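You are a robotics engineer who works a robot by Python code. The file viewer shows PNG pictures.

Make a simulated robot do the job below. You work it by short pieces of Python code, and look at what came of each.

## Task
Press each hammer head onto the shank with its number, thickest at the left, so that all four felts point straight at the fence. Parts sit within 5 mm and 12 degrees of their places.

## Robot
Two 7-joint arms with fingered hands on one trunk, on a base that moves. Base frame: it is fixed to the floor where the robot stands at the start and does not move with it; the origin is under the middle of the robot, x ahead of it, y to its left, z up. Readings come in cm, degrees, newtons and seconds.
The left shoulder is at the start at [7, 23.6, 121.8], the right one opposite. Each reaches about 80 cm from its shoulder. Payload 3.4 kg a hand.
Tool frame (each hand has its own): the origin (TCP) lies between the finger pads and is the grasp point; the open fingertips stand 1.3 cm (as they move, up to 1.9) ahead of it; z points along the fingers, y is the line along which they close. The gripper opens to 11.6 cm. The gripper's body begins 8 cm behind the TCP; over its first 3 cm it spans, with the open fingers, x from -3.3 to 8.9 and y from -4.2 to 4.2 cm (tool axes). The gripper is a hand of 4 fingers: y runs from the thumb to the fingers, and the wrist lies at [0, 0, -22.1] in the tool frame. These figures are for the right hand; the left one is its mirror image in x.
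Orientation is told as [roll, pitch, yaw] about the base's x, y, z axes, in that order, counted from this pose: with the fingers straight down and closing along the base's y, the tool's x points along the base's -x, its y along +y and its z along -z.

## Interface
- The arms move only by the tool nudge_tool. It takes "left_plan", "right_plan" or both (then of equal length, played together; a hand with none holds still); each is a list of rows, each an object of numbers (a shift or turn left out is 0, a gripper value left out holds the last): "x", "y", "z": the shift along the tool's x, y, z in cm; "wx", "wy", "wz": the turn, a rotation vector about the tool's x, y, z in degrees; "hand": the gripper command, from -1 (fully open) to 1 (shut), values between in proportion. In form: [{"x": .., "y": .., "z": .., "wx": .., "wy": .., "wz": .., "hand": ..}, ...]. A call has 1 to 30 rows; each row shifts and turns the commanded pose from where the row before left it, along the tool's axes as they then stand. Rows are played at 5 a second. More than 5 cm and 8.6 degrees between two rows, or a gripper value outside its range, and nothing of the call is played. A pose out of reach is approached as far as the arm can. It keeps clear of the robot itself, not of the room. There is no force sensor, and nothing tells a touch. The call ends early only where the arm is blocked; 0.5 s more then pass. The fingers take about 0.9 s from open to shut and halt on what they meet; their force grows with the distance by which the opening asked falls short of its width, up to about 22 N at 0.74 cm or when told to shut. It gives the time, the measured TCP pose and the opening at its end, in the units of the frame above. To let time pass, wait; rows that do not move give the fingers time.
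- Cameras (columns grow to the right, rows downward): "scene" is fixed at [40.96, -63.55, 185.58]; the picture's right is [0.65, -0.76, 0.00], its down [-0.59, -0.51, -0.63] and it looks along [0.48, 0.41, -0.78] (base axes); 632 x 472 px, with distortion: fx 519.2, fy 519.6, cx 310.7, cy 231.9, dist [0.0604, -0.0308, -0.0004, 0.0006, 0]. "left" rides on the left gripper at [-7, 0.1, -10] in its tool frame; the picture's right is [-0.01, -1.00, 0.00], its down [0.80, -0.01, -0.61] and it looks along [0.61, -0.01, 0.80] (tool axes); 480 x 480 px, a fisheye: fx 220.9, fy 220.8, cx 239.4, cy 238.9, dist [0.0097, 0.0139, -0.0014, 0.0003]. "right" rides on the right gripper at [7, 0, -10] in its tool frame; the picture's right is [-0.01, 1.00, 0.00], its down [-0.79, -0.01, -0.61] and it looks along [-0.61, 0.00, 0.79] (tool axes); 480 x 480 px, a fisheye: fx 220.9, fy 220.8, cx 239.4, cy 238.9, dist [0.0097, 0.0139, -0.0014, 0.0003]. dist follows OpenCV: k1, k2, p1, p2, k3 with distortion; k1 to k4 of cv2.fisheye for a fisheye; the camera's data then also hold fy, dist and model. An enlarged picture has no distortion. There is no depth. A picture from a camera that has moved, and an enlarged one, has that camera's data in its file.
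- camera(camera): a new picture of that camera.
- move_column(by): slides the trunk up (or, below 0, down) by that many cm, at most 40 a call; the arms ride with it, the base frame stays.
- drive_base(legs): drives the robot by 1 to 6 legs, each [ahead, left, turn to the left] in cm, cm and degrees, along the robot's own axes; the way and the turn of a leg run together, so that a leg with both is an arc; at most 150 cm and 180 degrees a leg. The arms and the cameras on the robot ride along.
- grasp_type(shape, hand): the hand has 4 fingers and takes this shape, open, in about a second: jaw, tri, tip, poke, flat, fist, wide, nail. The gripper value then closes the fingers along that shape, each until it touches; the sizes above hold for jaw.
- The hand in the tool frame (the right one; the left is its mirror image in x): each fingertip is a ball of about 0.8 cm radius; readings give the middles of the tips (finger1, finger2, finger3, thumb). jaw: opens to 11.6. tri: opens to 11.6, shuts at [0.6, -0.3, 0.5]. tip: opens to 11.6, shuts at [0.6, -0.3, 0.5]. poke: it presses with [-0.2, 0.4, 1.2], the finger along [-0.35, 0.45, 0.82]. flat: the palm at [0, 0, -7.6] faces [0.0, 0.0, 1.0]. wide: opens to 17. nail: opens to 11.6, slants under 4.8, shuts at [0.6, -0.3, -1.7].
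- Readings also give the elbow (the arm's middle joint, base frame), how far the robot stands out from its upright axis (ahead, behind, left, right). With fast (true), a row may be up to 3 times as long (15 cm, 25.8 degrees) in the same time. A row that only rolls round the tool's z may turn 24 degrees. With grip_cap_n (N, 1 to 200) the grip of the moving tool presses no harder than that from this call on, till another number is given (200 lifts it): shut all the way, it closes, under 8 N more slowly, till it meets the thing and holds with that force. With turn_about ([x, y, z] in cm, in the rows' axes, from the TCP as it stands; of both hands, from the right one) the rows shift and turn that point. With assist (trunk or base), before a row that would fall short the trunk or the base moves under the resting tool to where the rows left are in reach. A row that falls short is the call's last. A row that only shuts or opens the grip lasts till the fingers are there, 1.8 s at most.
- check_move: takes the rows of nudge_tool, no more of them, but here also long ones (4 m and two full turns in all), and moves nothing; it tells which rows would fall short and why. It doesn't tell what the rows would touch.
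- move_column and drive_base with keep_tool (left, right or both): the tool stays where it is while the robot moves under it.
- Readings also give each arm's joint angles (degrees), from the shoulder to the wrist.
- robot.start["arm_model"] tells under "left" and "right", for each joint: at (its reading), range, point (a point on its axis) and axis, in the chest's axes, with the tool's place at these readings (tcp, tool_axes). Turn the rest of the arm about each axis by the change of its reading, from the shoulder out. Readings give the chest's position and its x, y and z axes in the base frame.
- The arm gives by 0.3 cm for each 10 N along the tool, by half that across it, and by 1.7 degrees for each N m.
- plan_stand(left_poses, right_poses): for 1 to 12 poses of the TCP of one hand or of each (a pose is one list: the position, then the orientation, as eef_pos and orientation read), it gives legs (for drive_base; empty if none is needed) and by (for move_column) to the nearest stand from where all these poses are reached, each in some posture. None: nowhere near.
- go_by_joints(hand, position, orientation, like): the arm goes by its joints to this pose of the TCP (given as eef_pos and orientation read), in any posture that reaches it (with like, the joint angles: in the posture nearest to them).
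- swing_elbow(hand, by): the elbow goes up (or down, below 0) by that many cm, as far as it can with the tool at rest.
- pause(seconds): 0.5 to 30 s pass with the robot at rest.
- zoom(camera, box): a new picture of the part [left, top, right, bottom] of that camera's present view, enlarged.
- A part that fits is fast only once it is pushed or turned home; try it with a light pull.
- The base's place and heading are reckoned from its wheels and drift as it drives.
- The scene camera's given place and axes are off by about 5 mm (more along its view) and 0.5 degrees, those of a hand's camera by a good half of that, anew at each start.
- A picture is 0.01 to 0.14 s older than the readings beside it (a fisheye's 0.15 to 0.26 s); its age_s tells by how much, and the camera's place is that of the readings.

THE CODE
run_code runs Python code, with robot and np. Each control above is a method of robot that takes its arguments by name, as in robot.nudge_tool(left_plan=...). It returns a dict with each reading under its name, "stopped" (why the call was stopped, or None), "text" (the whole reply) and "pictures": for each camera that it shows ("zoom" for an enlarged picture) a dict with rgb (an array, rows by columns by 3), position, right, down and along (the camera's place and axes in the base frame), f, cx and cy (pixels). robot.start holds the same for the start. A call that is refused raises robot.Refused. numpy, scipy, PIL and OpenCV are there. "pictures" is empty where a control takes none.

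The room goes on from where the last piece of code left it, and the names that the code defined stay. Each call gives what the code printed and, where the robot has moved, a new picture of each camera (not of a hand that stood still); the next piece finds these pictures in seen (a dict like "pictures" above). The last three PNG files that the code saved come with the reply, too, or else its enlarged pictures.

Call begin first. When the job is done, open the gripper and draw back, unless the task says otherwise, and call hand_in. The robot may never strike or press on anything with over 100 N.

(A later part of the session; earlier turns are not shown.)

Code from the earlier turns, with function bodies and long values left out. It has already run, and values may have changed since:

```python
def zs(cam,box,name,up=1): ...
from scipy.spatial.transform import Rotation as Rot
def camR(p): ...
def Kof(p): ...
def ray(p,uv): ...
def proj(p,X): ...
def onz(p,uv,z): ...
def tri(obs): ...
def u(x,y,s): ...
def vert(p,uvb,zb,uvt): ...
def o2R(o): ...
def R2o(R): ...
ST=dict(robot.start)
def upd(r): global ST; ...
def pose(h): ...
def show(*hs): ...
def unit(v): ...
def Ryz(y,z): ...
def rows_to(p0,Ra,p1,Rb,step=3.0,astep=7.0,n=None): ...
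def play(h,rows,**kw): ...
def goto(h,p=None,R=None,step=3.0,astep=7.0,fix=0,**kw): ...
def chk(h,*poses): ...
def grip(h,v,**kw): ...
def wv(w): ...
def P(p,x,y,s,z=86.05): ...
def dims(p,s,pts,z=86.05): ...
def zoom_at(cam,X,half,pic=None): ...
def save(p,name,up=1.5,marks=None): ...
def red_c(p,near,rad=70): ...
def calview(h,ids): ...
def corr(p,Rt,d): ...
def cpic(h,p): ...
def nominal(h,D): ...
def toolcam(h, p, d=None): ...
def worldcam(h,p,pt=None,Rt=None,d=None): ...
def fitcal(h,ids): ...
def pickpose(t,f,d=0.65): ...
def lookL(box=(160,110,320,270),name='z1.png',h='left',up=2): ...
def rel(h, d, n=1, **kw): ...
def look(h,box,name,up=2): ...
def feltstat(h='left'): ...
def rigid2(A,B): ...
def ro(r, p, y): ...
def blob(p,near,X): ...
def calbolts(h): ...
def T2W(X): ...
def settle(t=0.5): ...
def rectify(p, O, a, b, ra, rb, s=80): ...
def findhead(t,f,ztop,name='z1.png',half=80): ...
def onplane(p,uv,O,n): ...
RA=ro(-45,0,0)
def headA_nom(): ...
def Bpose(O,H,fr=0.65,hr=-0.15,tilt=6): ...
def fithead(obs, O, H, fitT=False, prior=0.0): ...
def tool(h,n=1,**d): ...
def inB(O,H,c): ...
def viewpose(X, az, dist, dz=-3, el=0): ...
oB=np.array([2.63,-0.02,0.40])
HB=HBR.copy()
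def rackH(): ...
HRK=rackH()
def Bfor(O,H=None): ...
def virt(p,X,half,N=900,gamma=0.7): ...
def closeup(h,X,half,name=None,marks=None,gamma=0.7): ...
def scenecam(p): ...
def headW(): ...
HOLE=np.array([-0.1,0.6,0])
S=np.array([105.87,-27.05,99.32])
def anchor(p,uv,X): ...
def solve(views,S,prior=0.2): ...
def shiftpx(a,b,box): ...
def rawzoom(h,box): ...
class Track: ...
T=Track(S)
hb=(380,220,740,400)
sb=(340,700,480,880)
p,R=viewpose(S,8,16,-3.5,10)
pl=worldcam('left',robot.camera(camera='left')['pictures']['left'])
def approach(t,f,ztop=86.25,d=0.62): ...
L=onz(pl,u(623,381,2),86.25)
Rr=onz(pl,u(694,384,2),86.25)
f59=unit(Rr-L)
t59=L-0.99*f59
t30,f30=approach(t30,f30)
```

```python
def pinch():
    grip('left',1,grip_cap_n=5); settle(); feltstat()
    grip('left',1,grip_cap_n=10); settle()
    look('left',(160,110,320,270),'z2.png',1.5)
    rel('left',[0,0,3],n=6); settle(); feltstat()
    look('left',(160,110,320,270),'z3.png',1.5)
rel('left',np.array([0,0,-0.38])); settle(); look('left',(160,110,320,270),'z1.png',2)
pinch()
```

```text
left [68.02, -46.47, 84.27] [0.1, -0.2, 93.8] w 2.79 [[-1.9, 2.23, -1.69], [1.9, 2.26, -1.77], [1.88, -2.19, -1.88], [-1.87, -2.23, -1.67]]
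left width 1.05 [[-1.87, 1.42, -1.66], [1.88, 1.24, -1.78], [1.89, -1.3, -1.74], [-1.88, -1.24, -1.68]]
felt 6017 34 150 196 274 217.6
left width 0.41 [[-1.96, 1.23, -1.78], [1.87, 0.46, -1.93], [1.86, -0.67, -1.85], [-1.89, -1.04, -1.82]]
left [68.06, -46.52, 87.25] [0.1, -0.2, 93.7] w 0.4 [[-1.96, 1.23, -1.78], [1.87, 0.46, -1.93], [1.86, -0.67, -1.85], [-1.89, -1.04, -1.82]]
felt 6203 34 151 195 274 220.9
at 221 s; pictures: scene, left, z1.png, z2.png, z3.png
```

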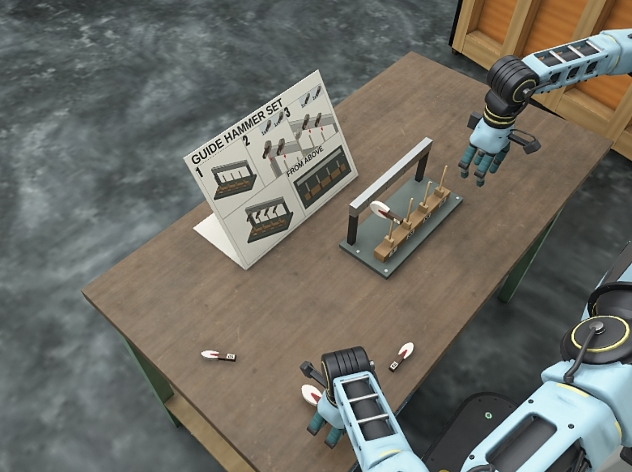

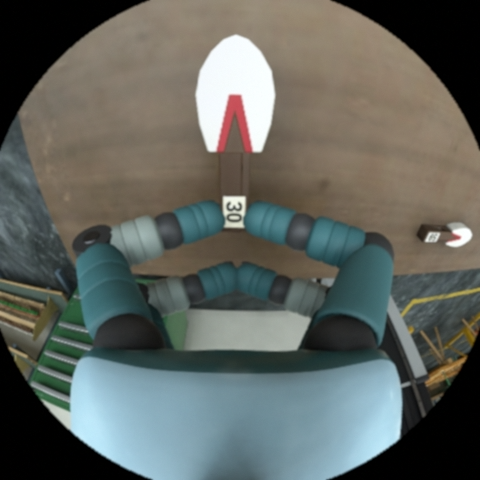

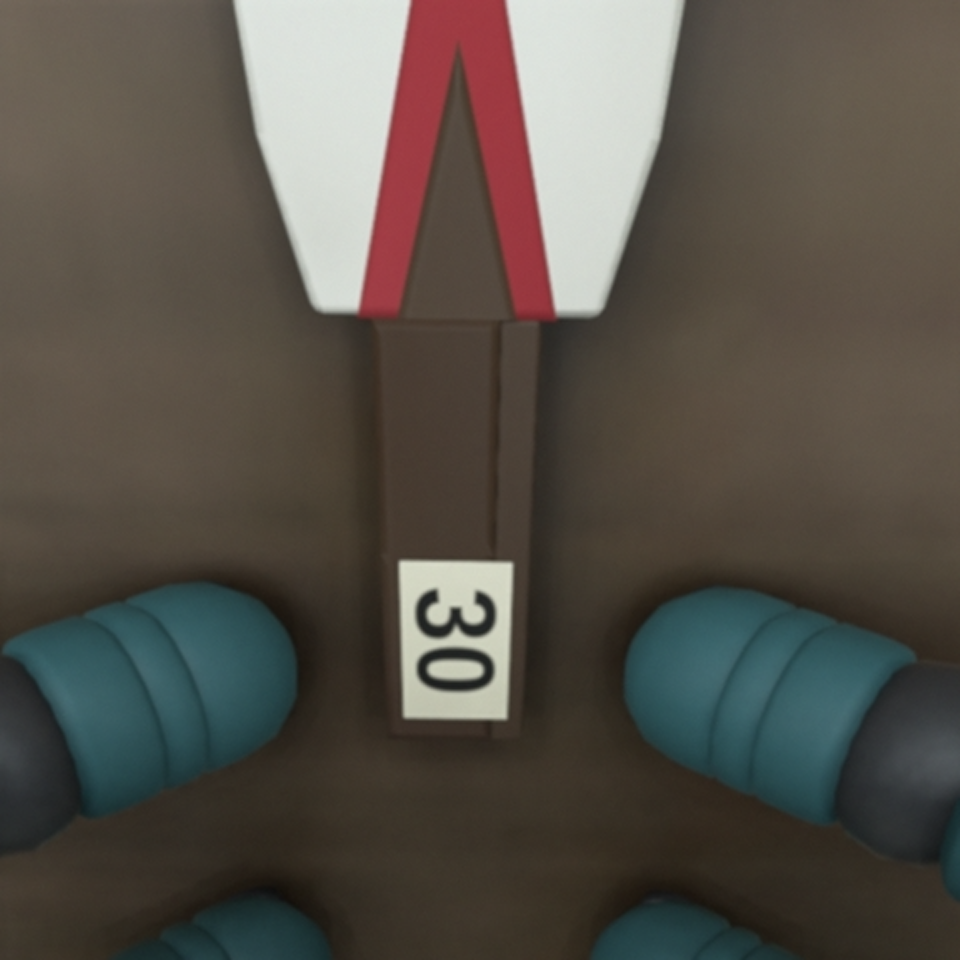

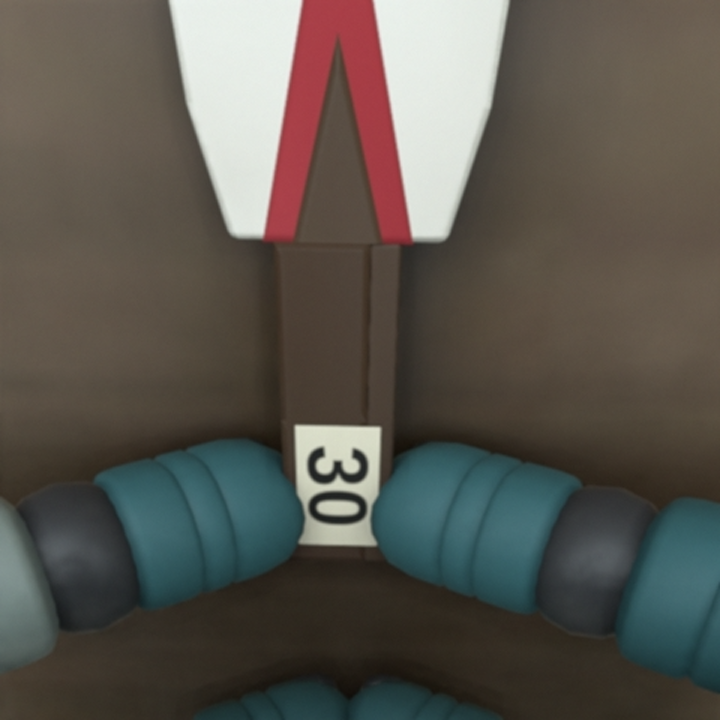

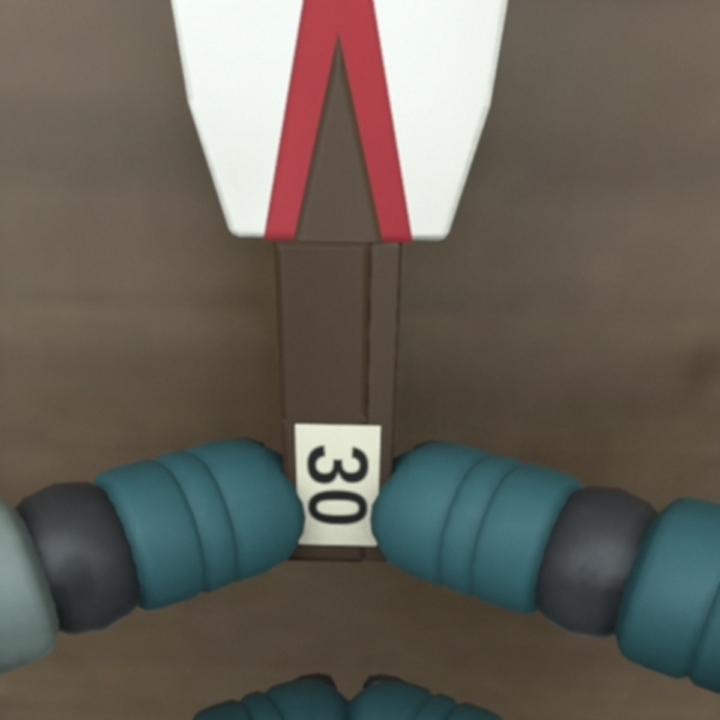

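```python
def tohandover():
    goto('left',[92,-46,94],ro(0,0,0),step=2.5); feltstat()
    goto('left',[104,-47.5,94],RA,step=2,astep=5); settle(); feltstat()
    O,H=headA_nom(); pb,Rb=Bpose(O,H)
    goto('right',pb-14*Rb[:,2],Rb); goto('right',pb-6.5*Rb[:,2],Rb); settle(1)
    show()
    zl=look('left',(125,25,355,255),'z1.png',2)
    zr=look('right',(165,100,315,250),'z2.png',2)
    return O,H,worldcam('left',zl),worldcam('right',zr)
goto('left',[70,-46,93],step=1.5)
O,H,cl,cr=tohandover()
```

```text
left at [ 69.92 -45.93  93.  ] err [-0.08  0.07  0.  ] ang 0.17
left at [ 92.18 -46.01  93.94] err [ 0.18 -0.01 -0.06] ang 0.3
felt 5966 37 169 179 273 225.2
left at [103.88 -47.55  93.87] err [-0.12 -0.05 -0.13] ang 0.32
felt 5302 40 150 197 271 228.0
right at [112.7  -39.56 105.  ] err [ 0.02  0.02 -0.02] ang 0.18
right at [107.36 -40.82  99.86] err [-0.05 -0.23  0.09] ang 0.19
left [103.87, -47.55, 93.88] [-44.7, 0.0, 92.4] w 0.44 q [37.1, 56.8, -72.9, 126.6, -106.0, 43.7, -33.7] elb [62.09, -63.1, 114.93]
right [107.53, -40.57, 99.84] [45.4, 4.4, 96.8] w 3.54 q [67.7, 50.5, -88.5, 113.8, -76.2, 46.3, 136.6] elb [149.35, -51.82, 120.76]
at 232 s; pictures: scene, right, left, z1.png, z2.png
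```

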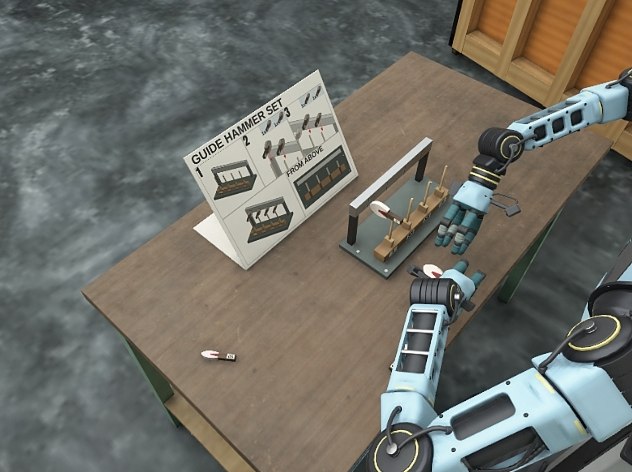

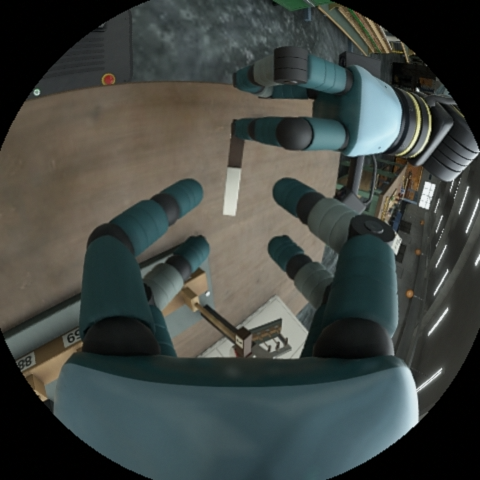

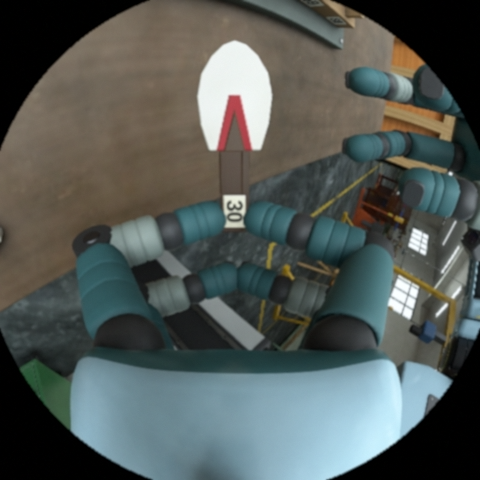

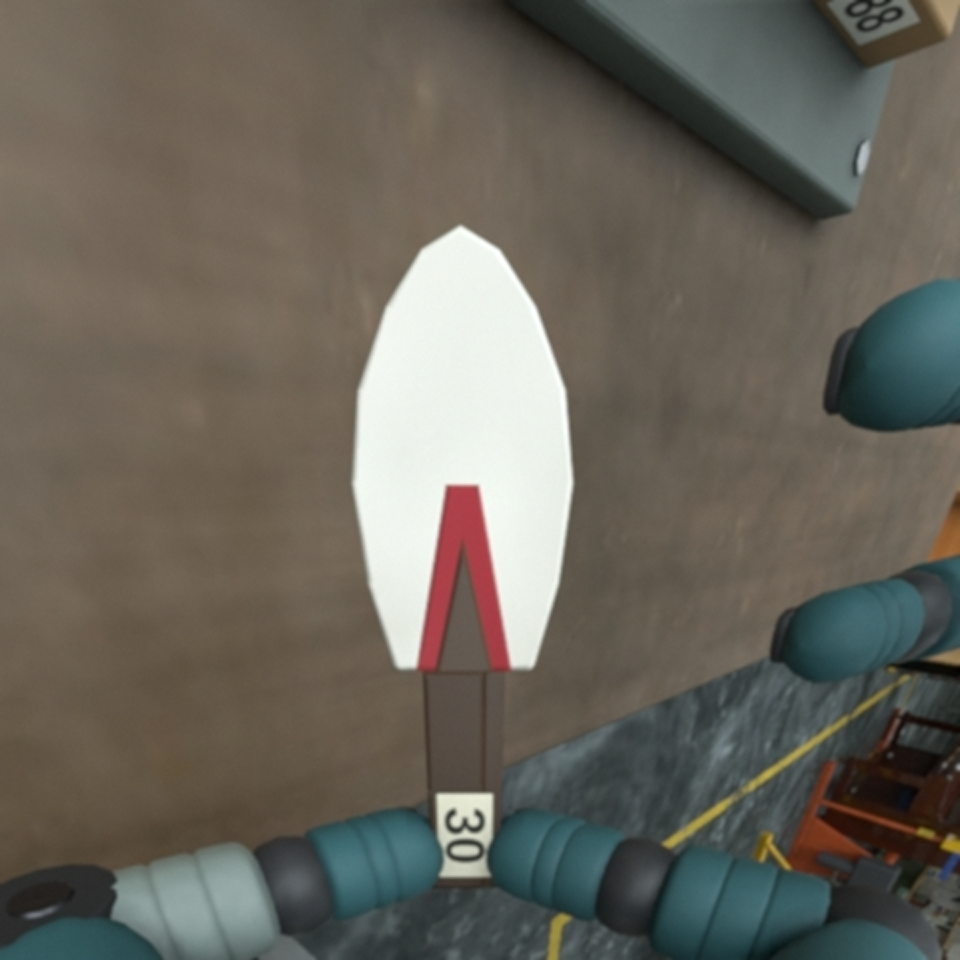

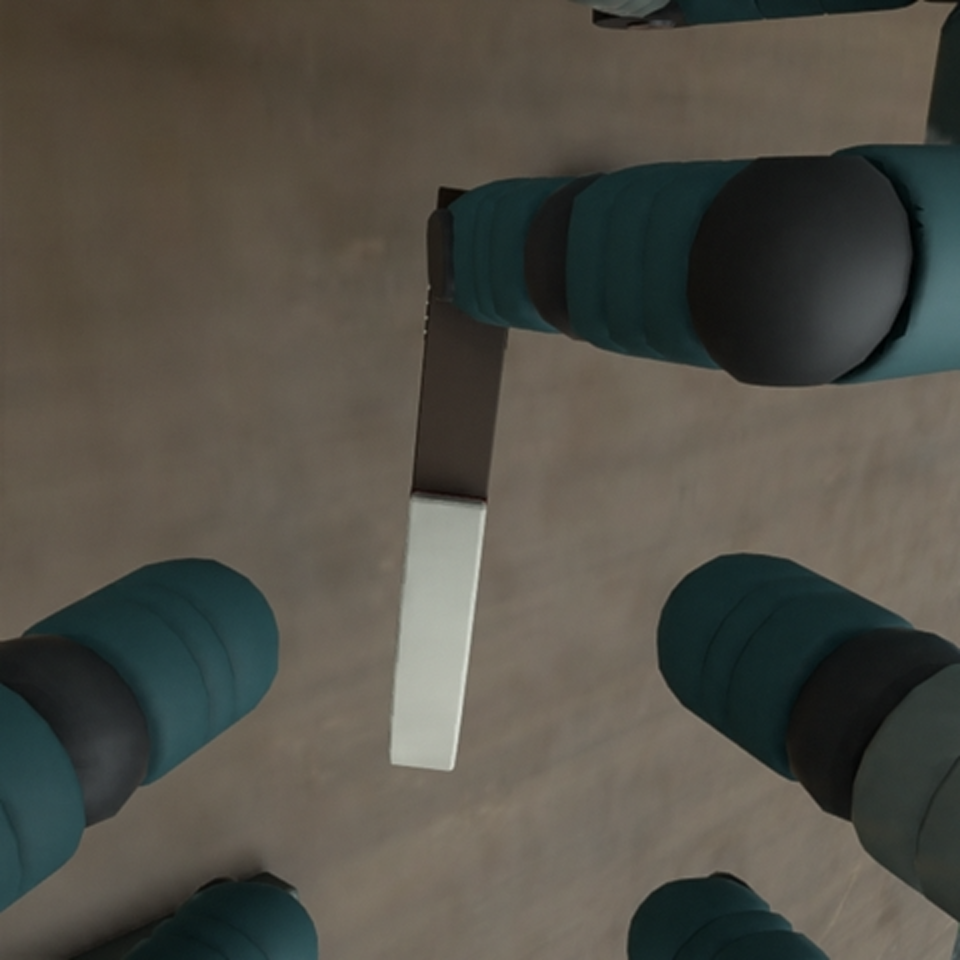

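```python
def mk(c,lst): return [(c,m,u(*v,2)) for m,v in lst]
def combine(oL,oR,O,H):
    OL,HL=fithead(oL,O,H,prior=0.05); OR,HR=fithead(oR,O,HL,prior=0.3)
    dl=HR.T@(OL-OR); O1=OR+HR@np.array([0.25*dl[0],0.5*dl[1],0.0])
    rv=Rot.from_matrix(H.T@HR).as_rotvec(degrees=True); rl=Rot.from_matrix(H.T@HL).as_rotvec(degrees=True)
    print('droop',rv[1],rl[1],'L-R',dl)
    return O1,H@Rot.from_rotvec([0,rv[1],rl[2]],degrees=True).as_matrix()
oL=mk(cl,[((3.5,.2,1),(446,486)),((3.5,-.2,1),(478,486)),((1.3,.67,1),(418,670)),((1.3,-.67,1),(510,670)),((3.5,1.4,1),(352,484)),((3.5,-1.4,1),(574,482)),((5.7,0,1),(461,225)),((-.55,.47,1),(436,793)),((-.55,-.47,1),(493,793)),((-2.09,.47,1),(439,878)),((-2.09,-.47,1),(491,878))])
oR=mk(cr,[((-2.3,-.6,-1),(439,187)),((1.3,-1.0,-1),(411,498)),((1.3,-1.0,1),(487,504)),((5.55,-.42,-1),(390,764)),((5.55,-.42,1),(454,770))])
O1,H1=combine(oL,oR,O,H)
def slidein(O1,H1,fr=0.6,hr=-0.1,tilt=6):
    pb,Rb=Bpose(O1,H1,fr,hr,tilt)
    goto('right',pb-5*Rb[:,2],Rb); goto('right',pb-2.5*Rb[:,2],Rb,step=1); settle()
    p0,Ra=pose('right'); play('right',rows_to(p0,Ra,pb,Ra,n=5)); settle(0.8); print(pose('right')[0]-pb)
    zl=look('left',(130,40,350,260),'z1.png',2)
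    zr=look('right',(150,110,370,330),'z2.png',2)
    return worldcam('left',zl),worldcam('right',zr)
cl,cr=slidein(O1,H1)
```

```text
shift(f,h,n) [0.03 0.04 0.03] rot [-0.99  7.57  0.49] T 1.0 res [0.03 0.02 0.01 0.02 0.01 0.02 0.01 0.   0.01 0.02 0.01] sd [0.03 0.01 0.03 3.16 0.84 0.31]
shift(f,h,n) [-0.1  -0.33 -0.22] rot [-0.18 -0.3  -0.24] T 1.0 res [0.01 0.02 0.02 0.01 0.01] sd [0.11 0.03 0.11 2.11 0.26 1.09]
droop 7.270182875679756 7.568158450620534 L-R [0.13 0.37 0.25]
right at [106.96 -40.96  98.37] err [ 0.12 -0.06  0.02] ang 0.09
right at [104.96 -41.36  96.61] err [-0.1  -0.11 -0.02] ang 0.11
[-0.12  0.03 -0.06]
at 237 s; pictures: scene, right, z1.png, z2.png
```

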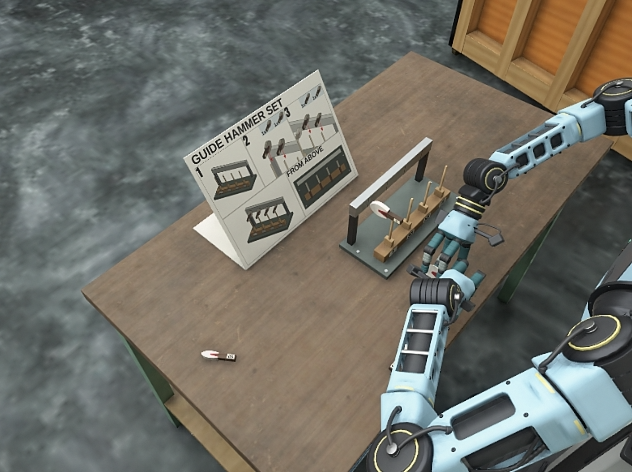

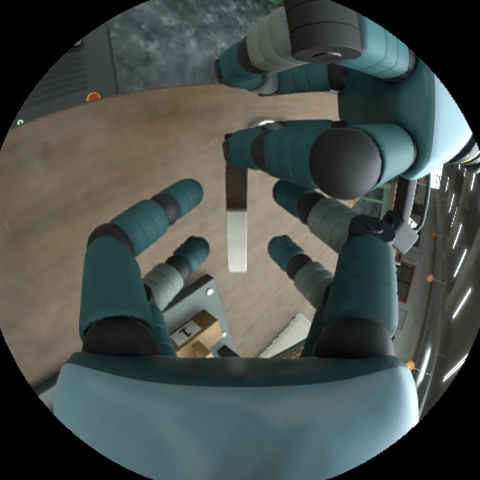

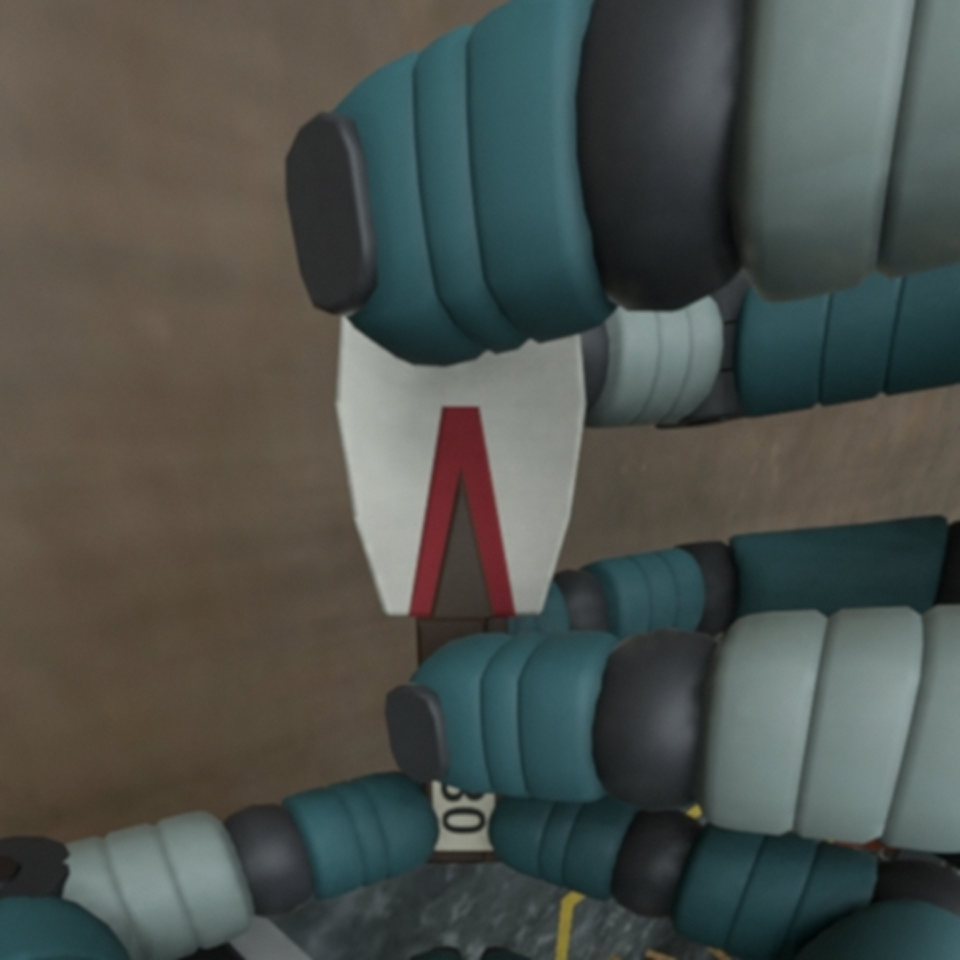

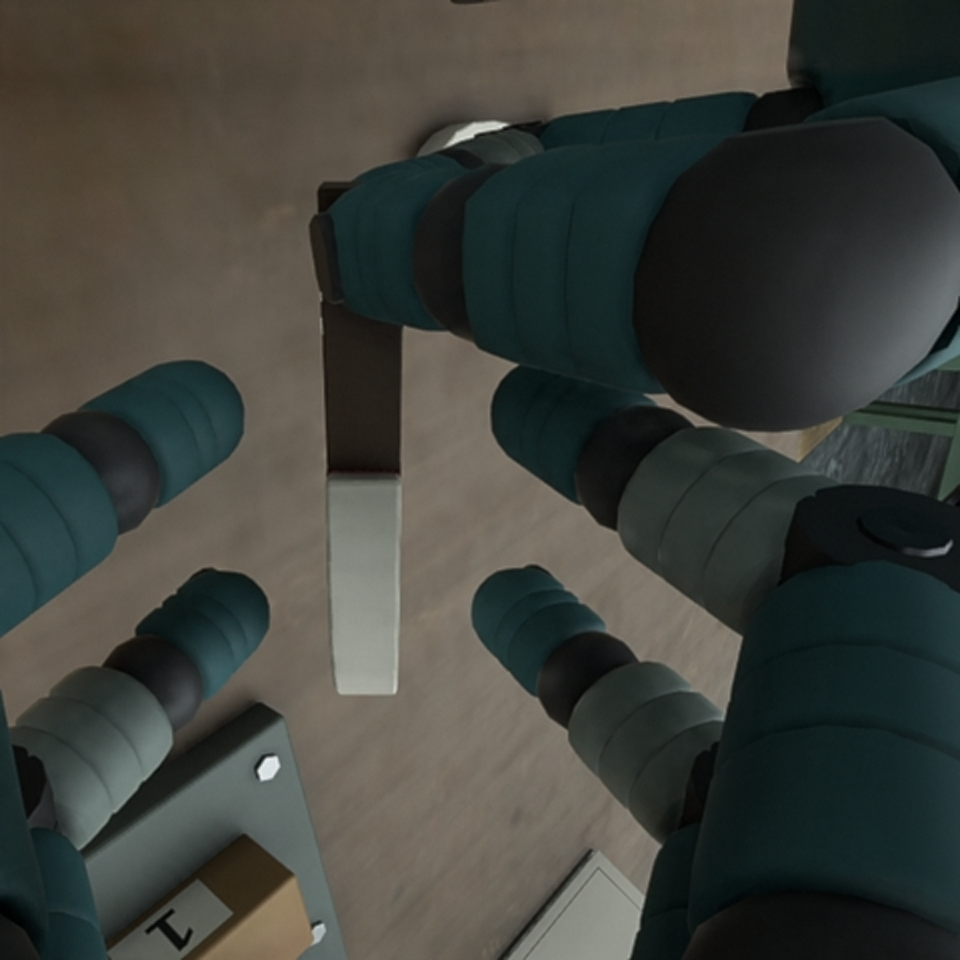

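```python
def takeover():
    grip('right',1,grip_cap_n=6); settle(0.8)
    grip('right',1,grip_cap_n=200); settle()
    tips=np.array(ST['right_fingertips']); gap=[tips[0,1]-tips[3,1],tips[1,1]-tips[2,1]]; print('gaps',gap)
    if min(gap)<1.65: print('NOT HELD'); return None,None
    grip('left',wv(2.8)); settle()
    tool('left',n=2,x=1.5,z=-1.0); tool('left',n=3,z=-6); settle()
    zl=look('left',(160,25,320,185),'z1.png',2)
    zr=look('right',(150,110,330,290),'z2.png',2)
    return worldcam('left',zl),worldcam('right',zr)
cl,cr=takeover()
```

```text
right width 0.79 [[1.95, 1.15, 0.38], [-1.92, 1.1, 0.43], [-1.87, -1.06, 0.54], [1.88, -1.24, 0.35]]
right width 0.78 [[1.9, 0.97, 0.43], [-1.87, 0.93, 0.36], [-1.9, -1.02, 0.39], [1.89, -1.04, 0.37]]
gaps [np.float64(2.01), np.float64(1.9500000000000002)]
left width 2.86 [[-1.95, 2.22, -1.74], [1.89, 2.22, -1.71], [1.93, -2.16, -1.73], [-1.92, -2.15, -1.74]]
left [103.3, -49.28, 94.73] [-44.7, -0.1, 92.4] w 2.86 [[-1.95, 2.22, -1.74], [1.89, 2.22, -1.71], [1.93, -2.16, -1.73], [-1.92, -2.15, -1.74]]
left [99.02, -49.39, 98.77] [-44.7, -0.1, 92.4] w 2.86 [[-1.95, 2.22, -1.74], [1.89, 2.22, -1.71], [1.93, -2.16, -1.73], [-1.92, -2.15, -1.74]]
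at 245 s; pictures: scene, right, left, z1.png, z2.png
```

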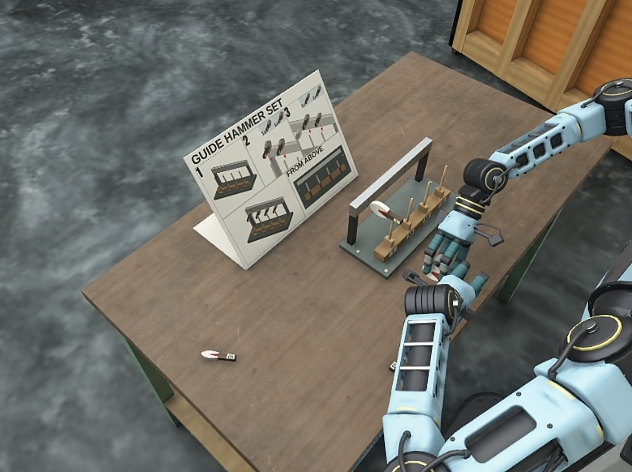

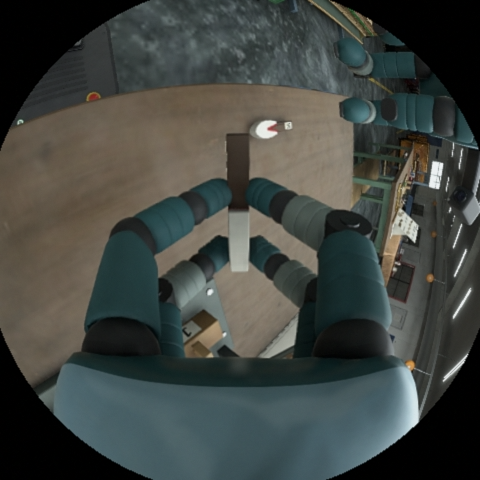

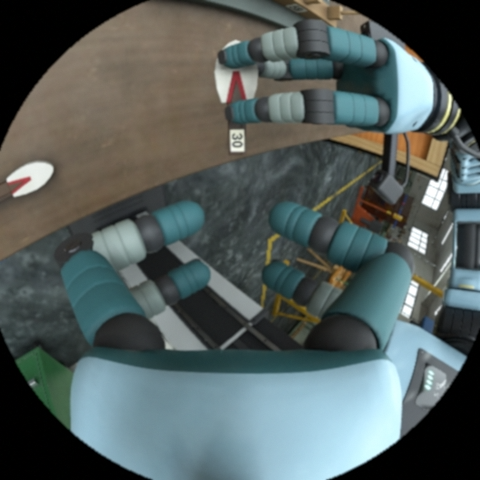

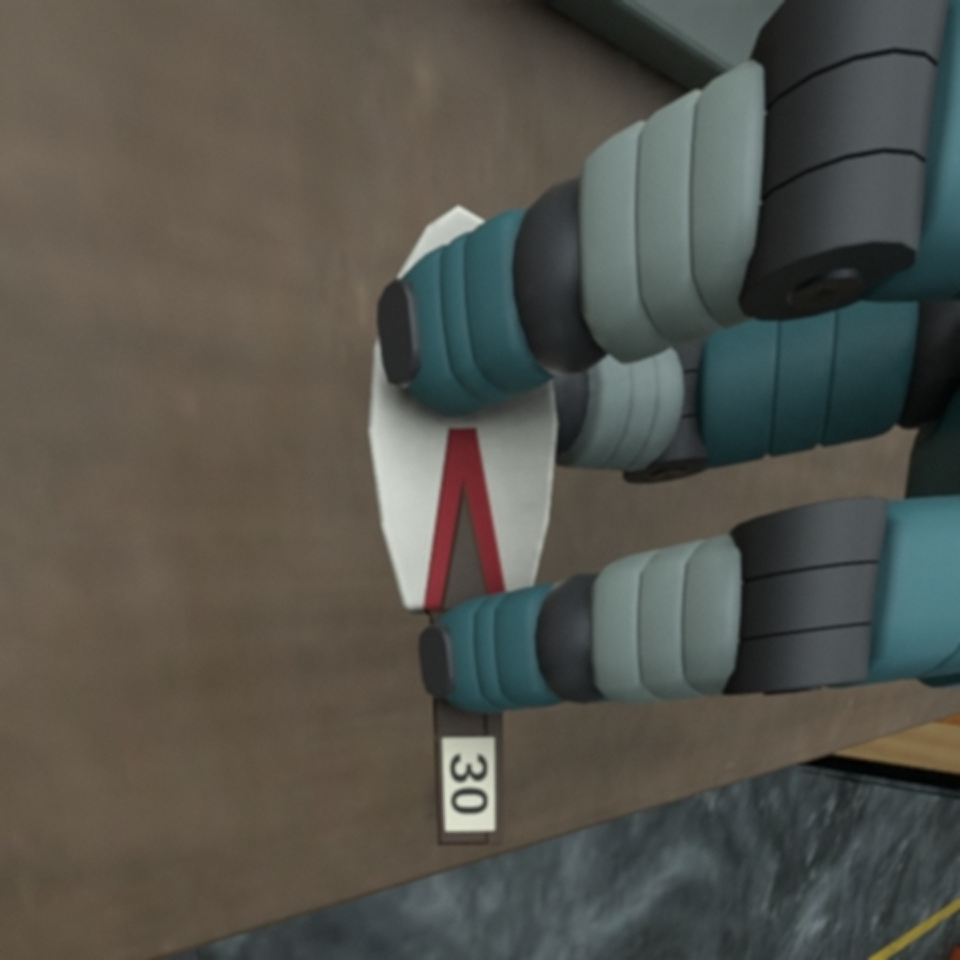

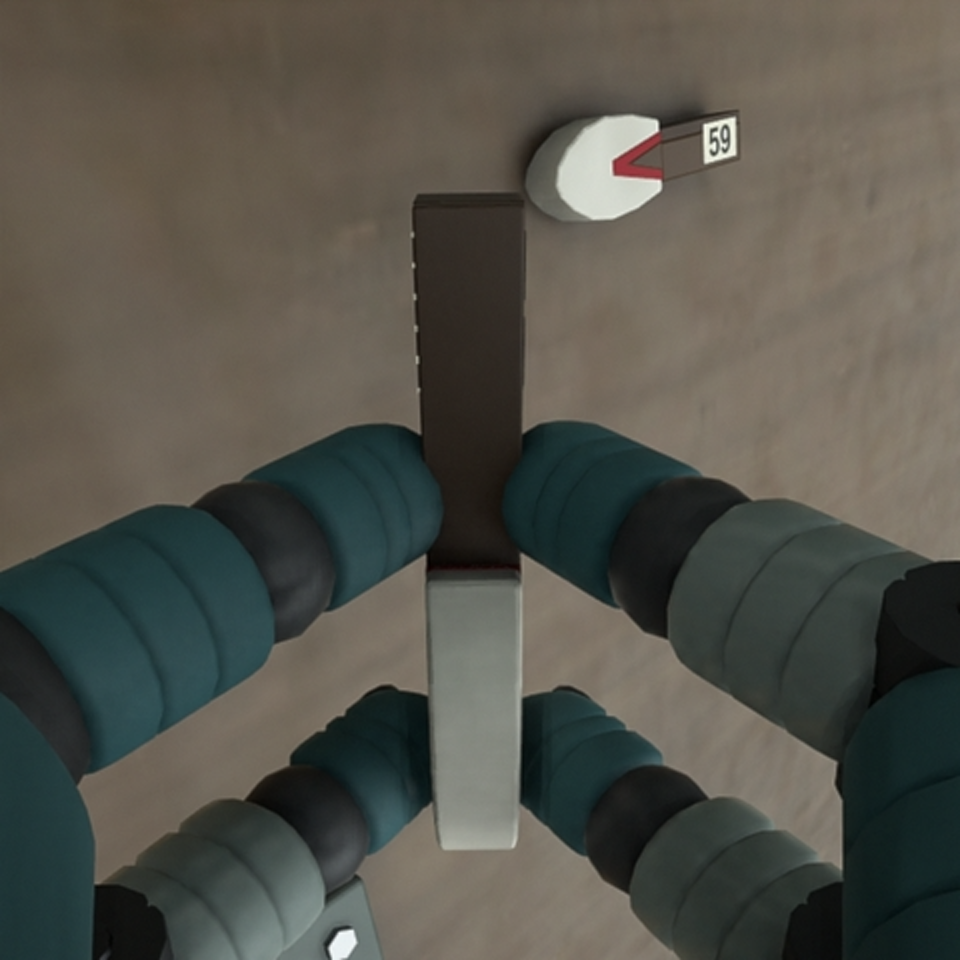

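```python
oL=mk(cl,[((3.5,.2,1),(450,429)),((3.5,-.2,1),(476,429)),((1.3,.67,1),(423,610)),((3.5,1.4,1),(369,430)),((3.5,-1.4,1),(557,428)),((5.7,0,1),(458,205)),((-.55,.47,1),(441,737)),((-.55,-.47,1),(496,737)),((-2.09,.47,1),(444,831)),((-2.09,-.47,1),(495,831))])
oR=mk(cr,[((-2.3,-.6,-1),(413,209)),((-2.3,-.6,1),(525,208)),((-2.3,.6,-1),(418,194)),((-2.3,.6,1),(521,193)),((1.3,-1.0,-1),(426,582)),((1.3,-1.0,1),(521,581)),((5.55,-.42,-1),(440,850)),((5.55,-.42,1),(517,849))])
def setB(oL,oR):
    global oB,HB
    OL,HL=fithead(oL,O1,H1,prior=0.3); OR,HR=fithead(oR,O1,H1,prior=0.1)
    a,Ha=inB(OL,HL,cr); b,Hb=inB(OR,HR,cr)
    oB=np.array([(a[0]+b[0])/2,b[1],(a[2]+b[2])/2]); HB=Hb; print(oB)
setB(oL,oR)
E=-HRK[:,2]; S1=np.array([105.87,-27.05,99.32]); S=S1+7.0*E
goto('left',[90,-46,99],RA)
pb,Rb=Bfor(S+[0,0,1.6]+0.1*HRK[:,0]); print(pb,R2o(Rb))
goto('right',[110,-40,107],Rb); goto('right',pb+[0,0,5],Rb)
p0,R0v=viewpose(S1,8,16,-3.5,10)
for az in (35,45):
    p,R=viewpose(S,az,17,-3.5,10); chk('left',(p0+[-5,-5,3],R0v),(p,R))
```

```text
shift(f,h,n) [0.06 0.2  0.3 ] rot [ 0.51 -1.52  0.92] T 1.0 res [0.01 0.01 0.03 0.01 0.01 0.02 0.01 0.02 0.01 0.01] sd [0.06 0.01 0.06 2.54 1.42 0.21]
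shift(f,h,n) [-0.12 -0.16  0.02] rot [-0.13 -0.14  0.76] T 1.0 res [0.02 0.02 0.03 0.02 0.02 0.02 0.02 0.02] sd [0.04 0.02 0.05 1.05 0.2  0.58]
O in B [2.4  0.31 0.66] f [-1.    0.02 -0.09] h [-0.09  0.01  1.  ] tilt -5.17
O in B [2.62 0.02 0.32] f [-1.   -0.   -0.09] h [-0.09  0.    1.  ] tilt -5.31
[2.51 0.02 0.49]
left at [ 89.91 -45.85  99.19] err [-0.09  0.15  0.19] ang 0.42
[112.74 -24.03 101.17] [-0.01  5.31 93.14]
right at [109.93 -39.96 106.79] err [-0.07  0.04 -0.21] ang 0.42
right at [112.73 -24.12 106.22] err [-0.01 -0.09  0.05] ang 0.63
every row is in reach
left fingertips at the last pose, as now bent (base frame): [[109.1, -36.1, 94.9], [111.5, -39.1, 94.9], [112.1, -38.7, 99.2], [109.7, -35.7, 99.2]]
every row is in reach
left fingertips at the last pose, as now bent (base frame): [[110.8, -36.6, 94.9], [113.7, -39.2, 94.9], [114.2, -38.6, 99.2], [111.3, -36.2, 99.2]]
at 251 s; pictures: scene, right, left
```

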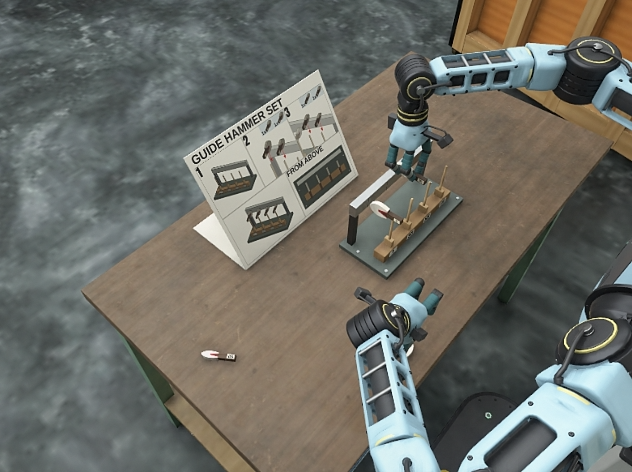

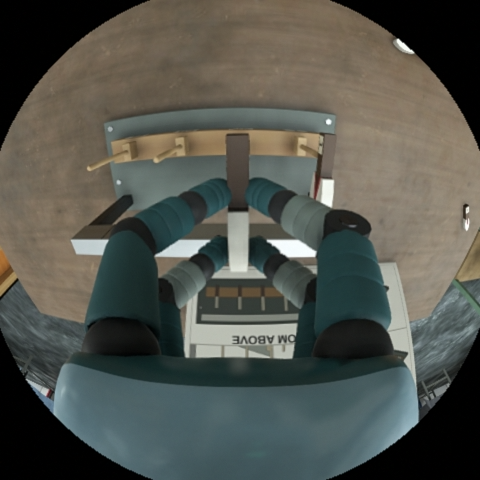

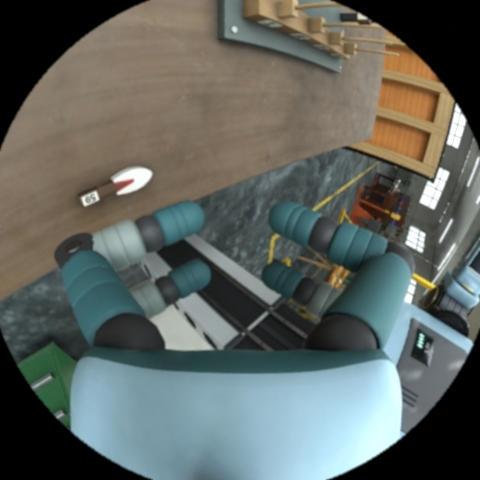

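```python
p,R=viewpose(S,45,17,-3.5,10)
goto('left',p0+[-5,-5,3],R0v); goto('left',p,R)
goto('right',pb,Rb,step=1.2); settle(3)
def three():
    v2=closeup('left',S+[0,0,0.5],2.8,'z1.png',gamma=0.45)
    v3=closeup('scene',S+[0,0,0.8],3.5,'z2.png')
    zr=look('right',(100,100,320,320),'z3.png',2)
    return v2,v3,worldcam('right',zr)
v2,v3,cr=three(); show()
```

```text
left at [ 96.6  -40.17  99.54] err [-0.01 -0.11 -0.07] ang 0.36
left at [113.78 -36.5   96.74] err [ 0.17 -0.14 -0.05] ang 0.52
right at [112.9  -23.94 101.3 ] err [0.16 0.09 0.13] ang 0.38
left [113.76, -36.5, 96.77] [-80.1, -0.2, 137.5] w 2.86 q [10.1, 29.0, -62.8, 112.1, -40.0, -21.9, -116.8] elb [72.74, -68.41, 103.26]
right [112.84, -23.96, 101.3] [-0.3, 5.2, 92.9] w 0.63 q [89.9, 14.5, -98.3, 62.4, -82.6, 86.2, 137.1] elb [133.93, -43.76, 127.1]
at 259 s; pictures: scene, right, left, z1.png, z2.png, z3.png
```

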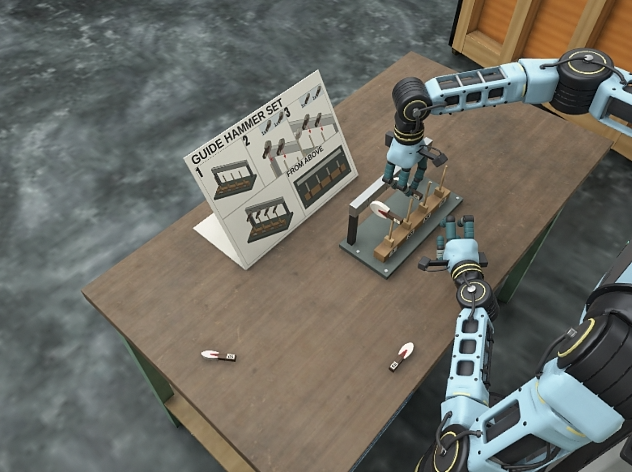

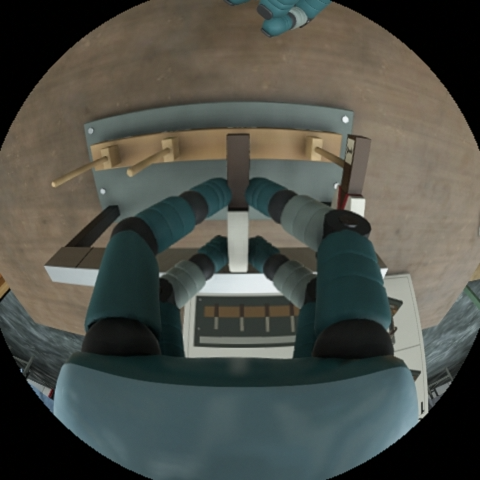

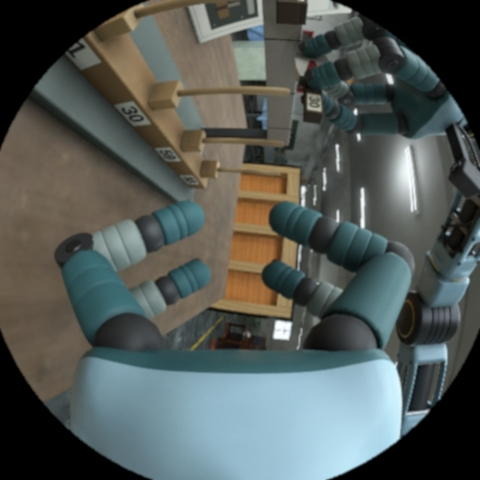

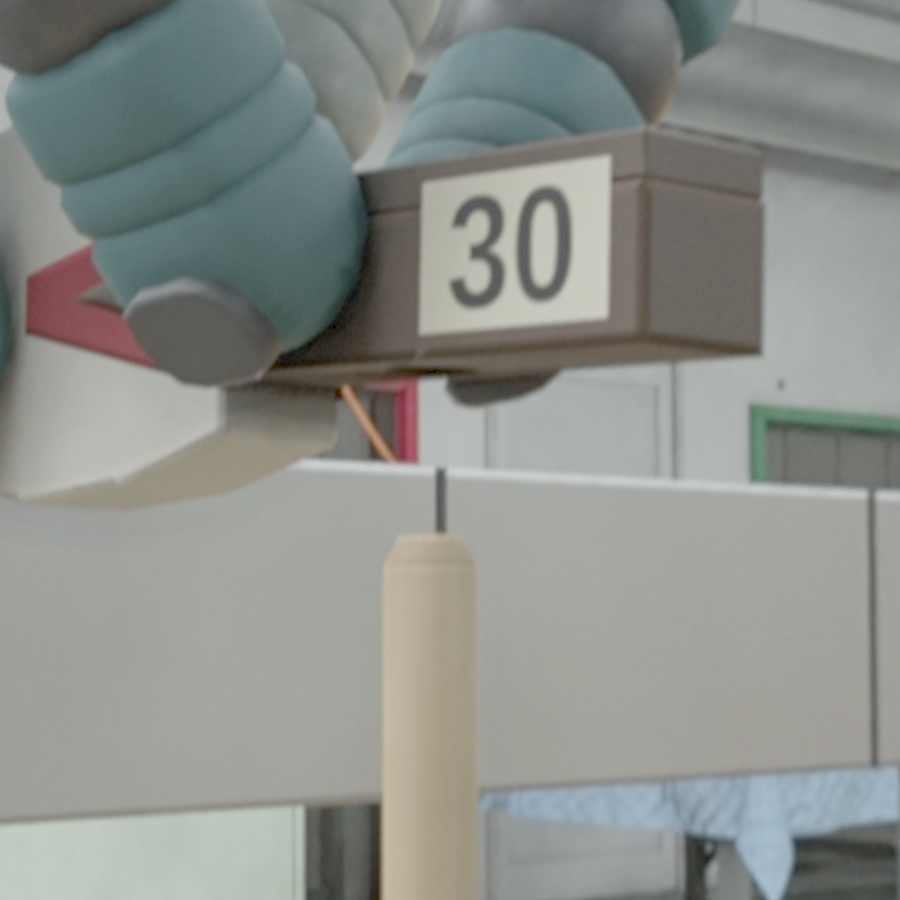

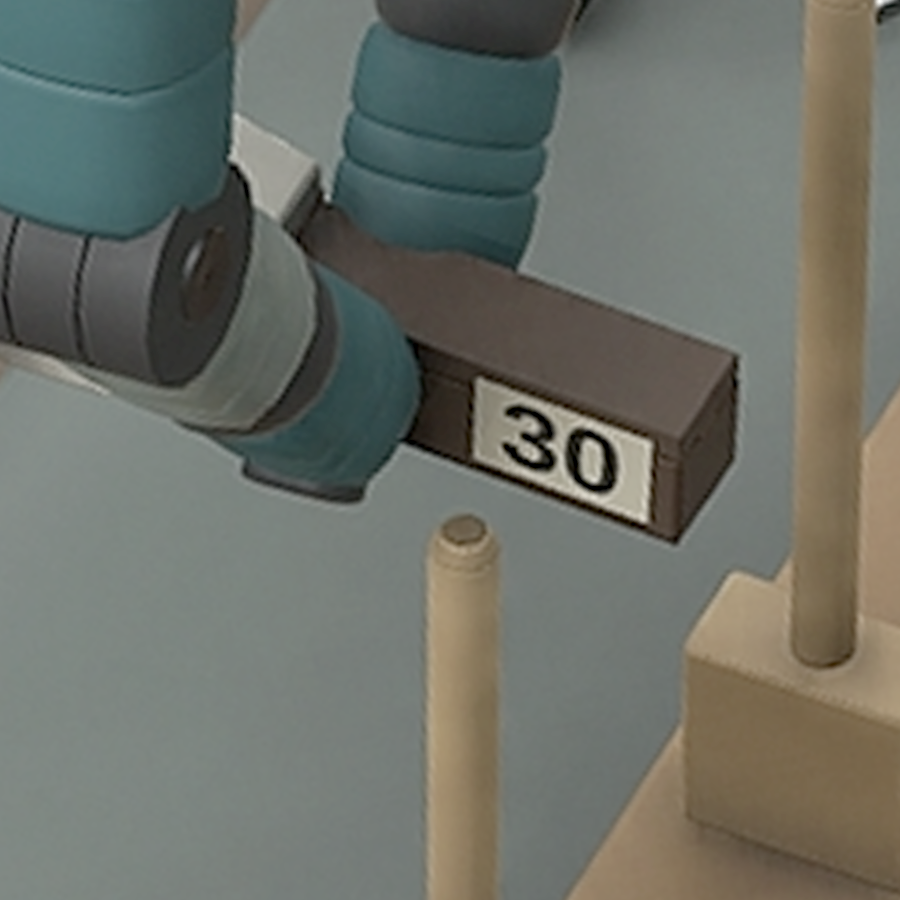

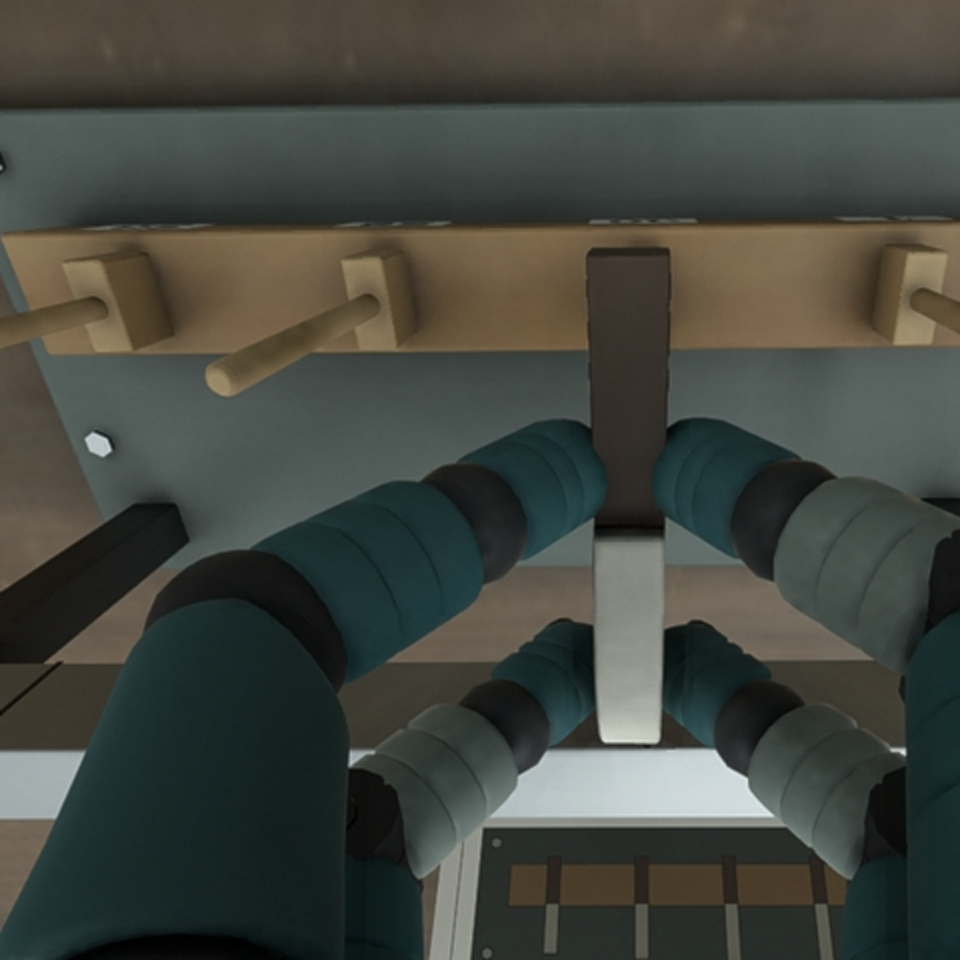

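```python
V2=(v2,(429,535),[((-2.3,-.6,1),(645,126)),((-2.3,.6,1),(644,343)),((-2.3,.6,-1),(761,353)),((-2.3,-.6,-1),(763,150)),((-.55,.47,1),(419,336)),((-.55,-.47,1),(421,182)),((-2.09,.47,1),(609,318)),((-2.09,-.47,1),(612,154)),((1.3,1.02,1),(220,434)),((1.3,1.02,-1),(335,443)),((-.1,.6,0),(428,372))])
V3=(v3,(463,531),[((-2.3,-.6,1),(679,440)),((-2.3,.6,1),(677,544)),((-2.3,-.6,-1),(738,355)),((-2.3,.6,-1),(737,458)),((-.55,-.47,1),(474,377)),((-.55,.47,1),(472,458)),((-2.09,-.47,1),(654,439)),((-2.09,.47,1),(651,523)),((1.3,-1.02,-1),(316,163))])
e,Hv=solve([V2,V3],S)
O,H=headW()
oR=mk(cr,[((-2.3,-.6,-1),(586,256)),((-2.3,-.6,1),(670,255)),((1.3,-1.02,-1),(594,538)),((1.3,-1.02,1),(664,537)),((5.55,-.42,-1),(603,743)),((5.55,-.42,1),(660,742))])
OR,HR=fithead(oR,O,H,prior=0.2); hole=OR+HR@HOLE
tip2=onz(cr,u(220,379,2),hole[2]+e[1]); base2=onz(cr,u(368,307,2),hole[2]+e[1]-8.0); base0=onz(cr,u(922,300,2),hole[2]+e[1]-8.0)
er=unit(base2-base0); print(er,np.linalg.norm(base2-base0))
print('by tip',HRK.T@(hole-(tip2-7.0*er)),'by bases',HRK.T@(hole-(base2+base0)/2))
```

```text
shift(f,h,n) [ 0.14  0.04 -0.1 ] rot [ 0.19 -0.37 -0.69] T 1.0 res [0.03 0.03 0.06 0.07 0.02 0.02 0.02 0.01 0.02 0.   0.04 0.03 0.01 0.02 0.03 0.02 0.02 0.02 0.03 0.03] sd [0.01 0.01 0.01 0.69 0.37 0.32]
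bore - tip (f,h,n) [ 0.21 -1.08 -0.2 ] rot vs rack (f,h,n) [-0.1  -0.16 -0.8 ]
shift(f,h,n) [-0.06 -0.06 -0.07] rot [-0.06  0.42 -1.33] T 1.0 res [0.02 0.02 0.01 0.01 0.01 0.02] sd [0.03 0.03 0.09 1.97 0.22 0.75]
[1.   0.05 0.  ] 14.120805667856272
by tip [ 0.28 -1.08 -0.28] by bases [ 0.14 -9.08 -0.27]
at 259 s; pictures: none, as the robot has not moved
```

```python
rel('right',HRK@np.array([-0.24,0.0,0.24])); rel('right',[0,0,-0.72],n=2); settle(1)
v3a=v3
v2,v3,cr=three()
```

```text
right [112.57, -24.17, 101.29] [-0.3, 5.2, 92.9] w 0.63 [[1.9, 0.97, 0.43], [-1.9, 1.01, 0.28], [-1.91, -0.97, 0.38], [1.93, -1.01, 0.28]]
right [112.63, -24.15, 100.75] [-0.3, 5.3, 92.9] w 0.63 [[1.9, 0.97, 0.43], [-1.9, 1.01, 0.28], [-1.91, -0.97, 0.38], [1.93, -1.01, 0.28]]
at 262 s; pictures: scene, right, z1.png, z2.png, z3.png
```

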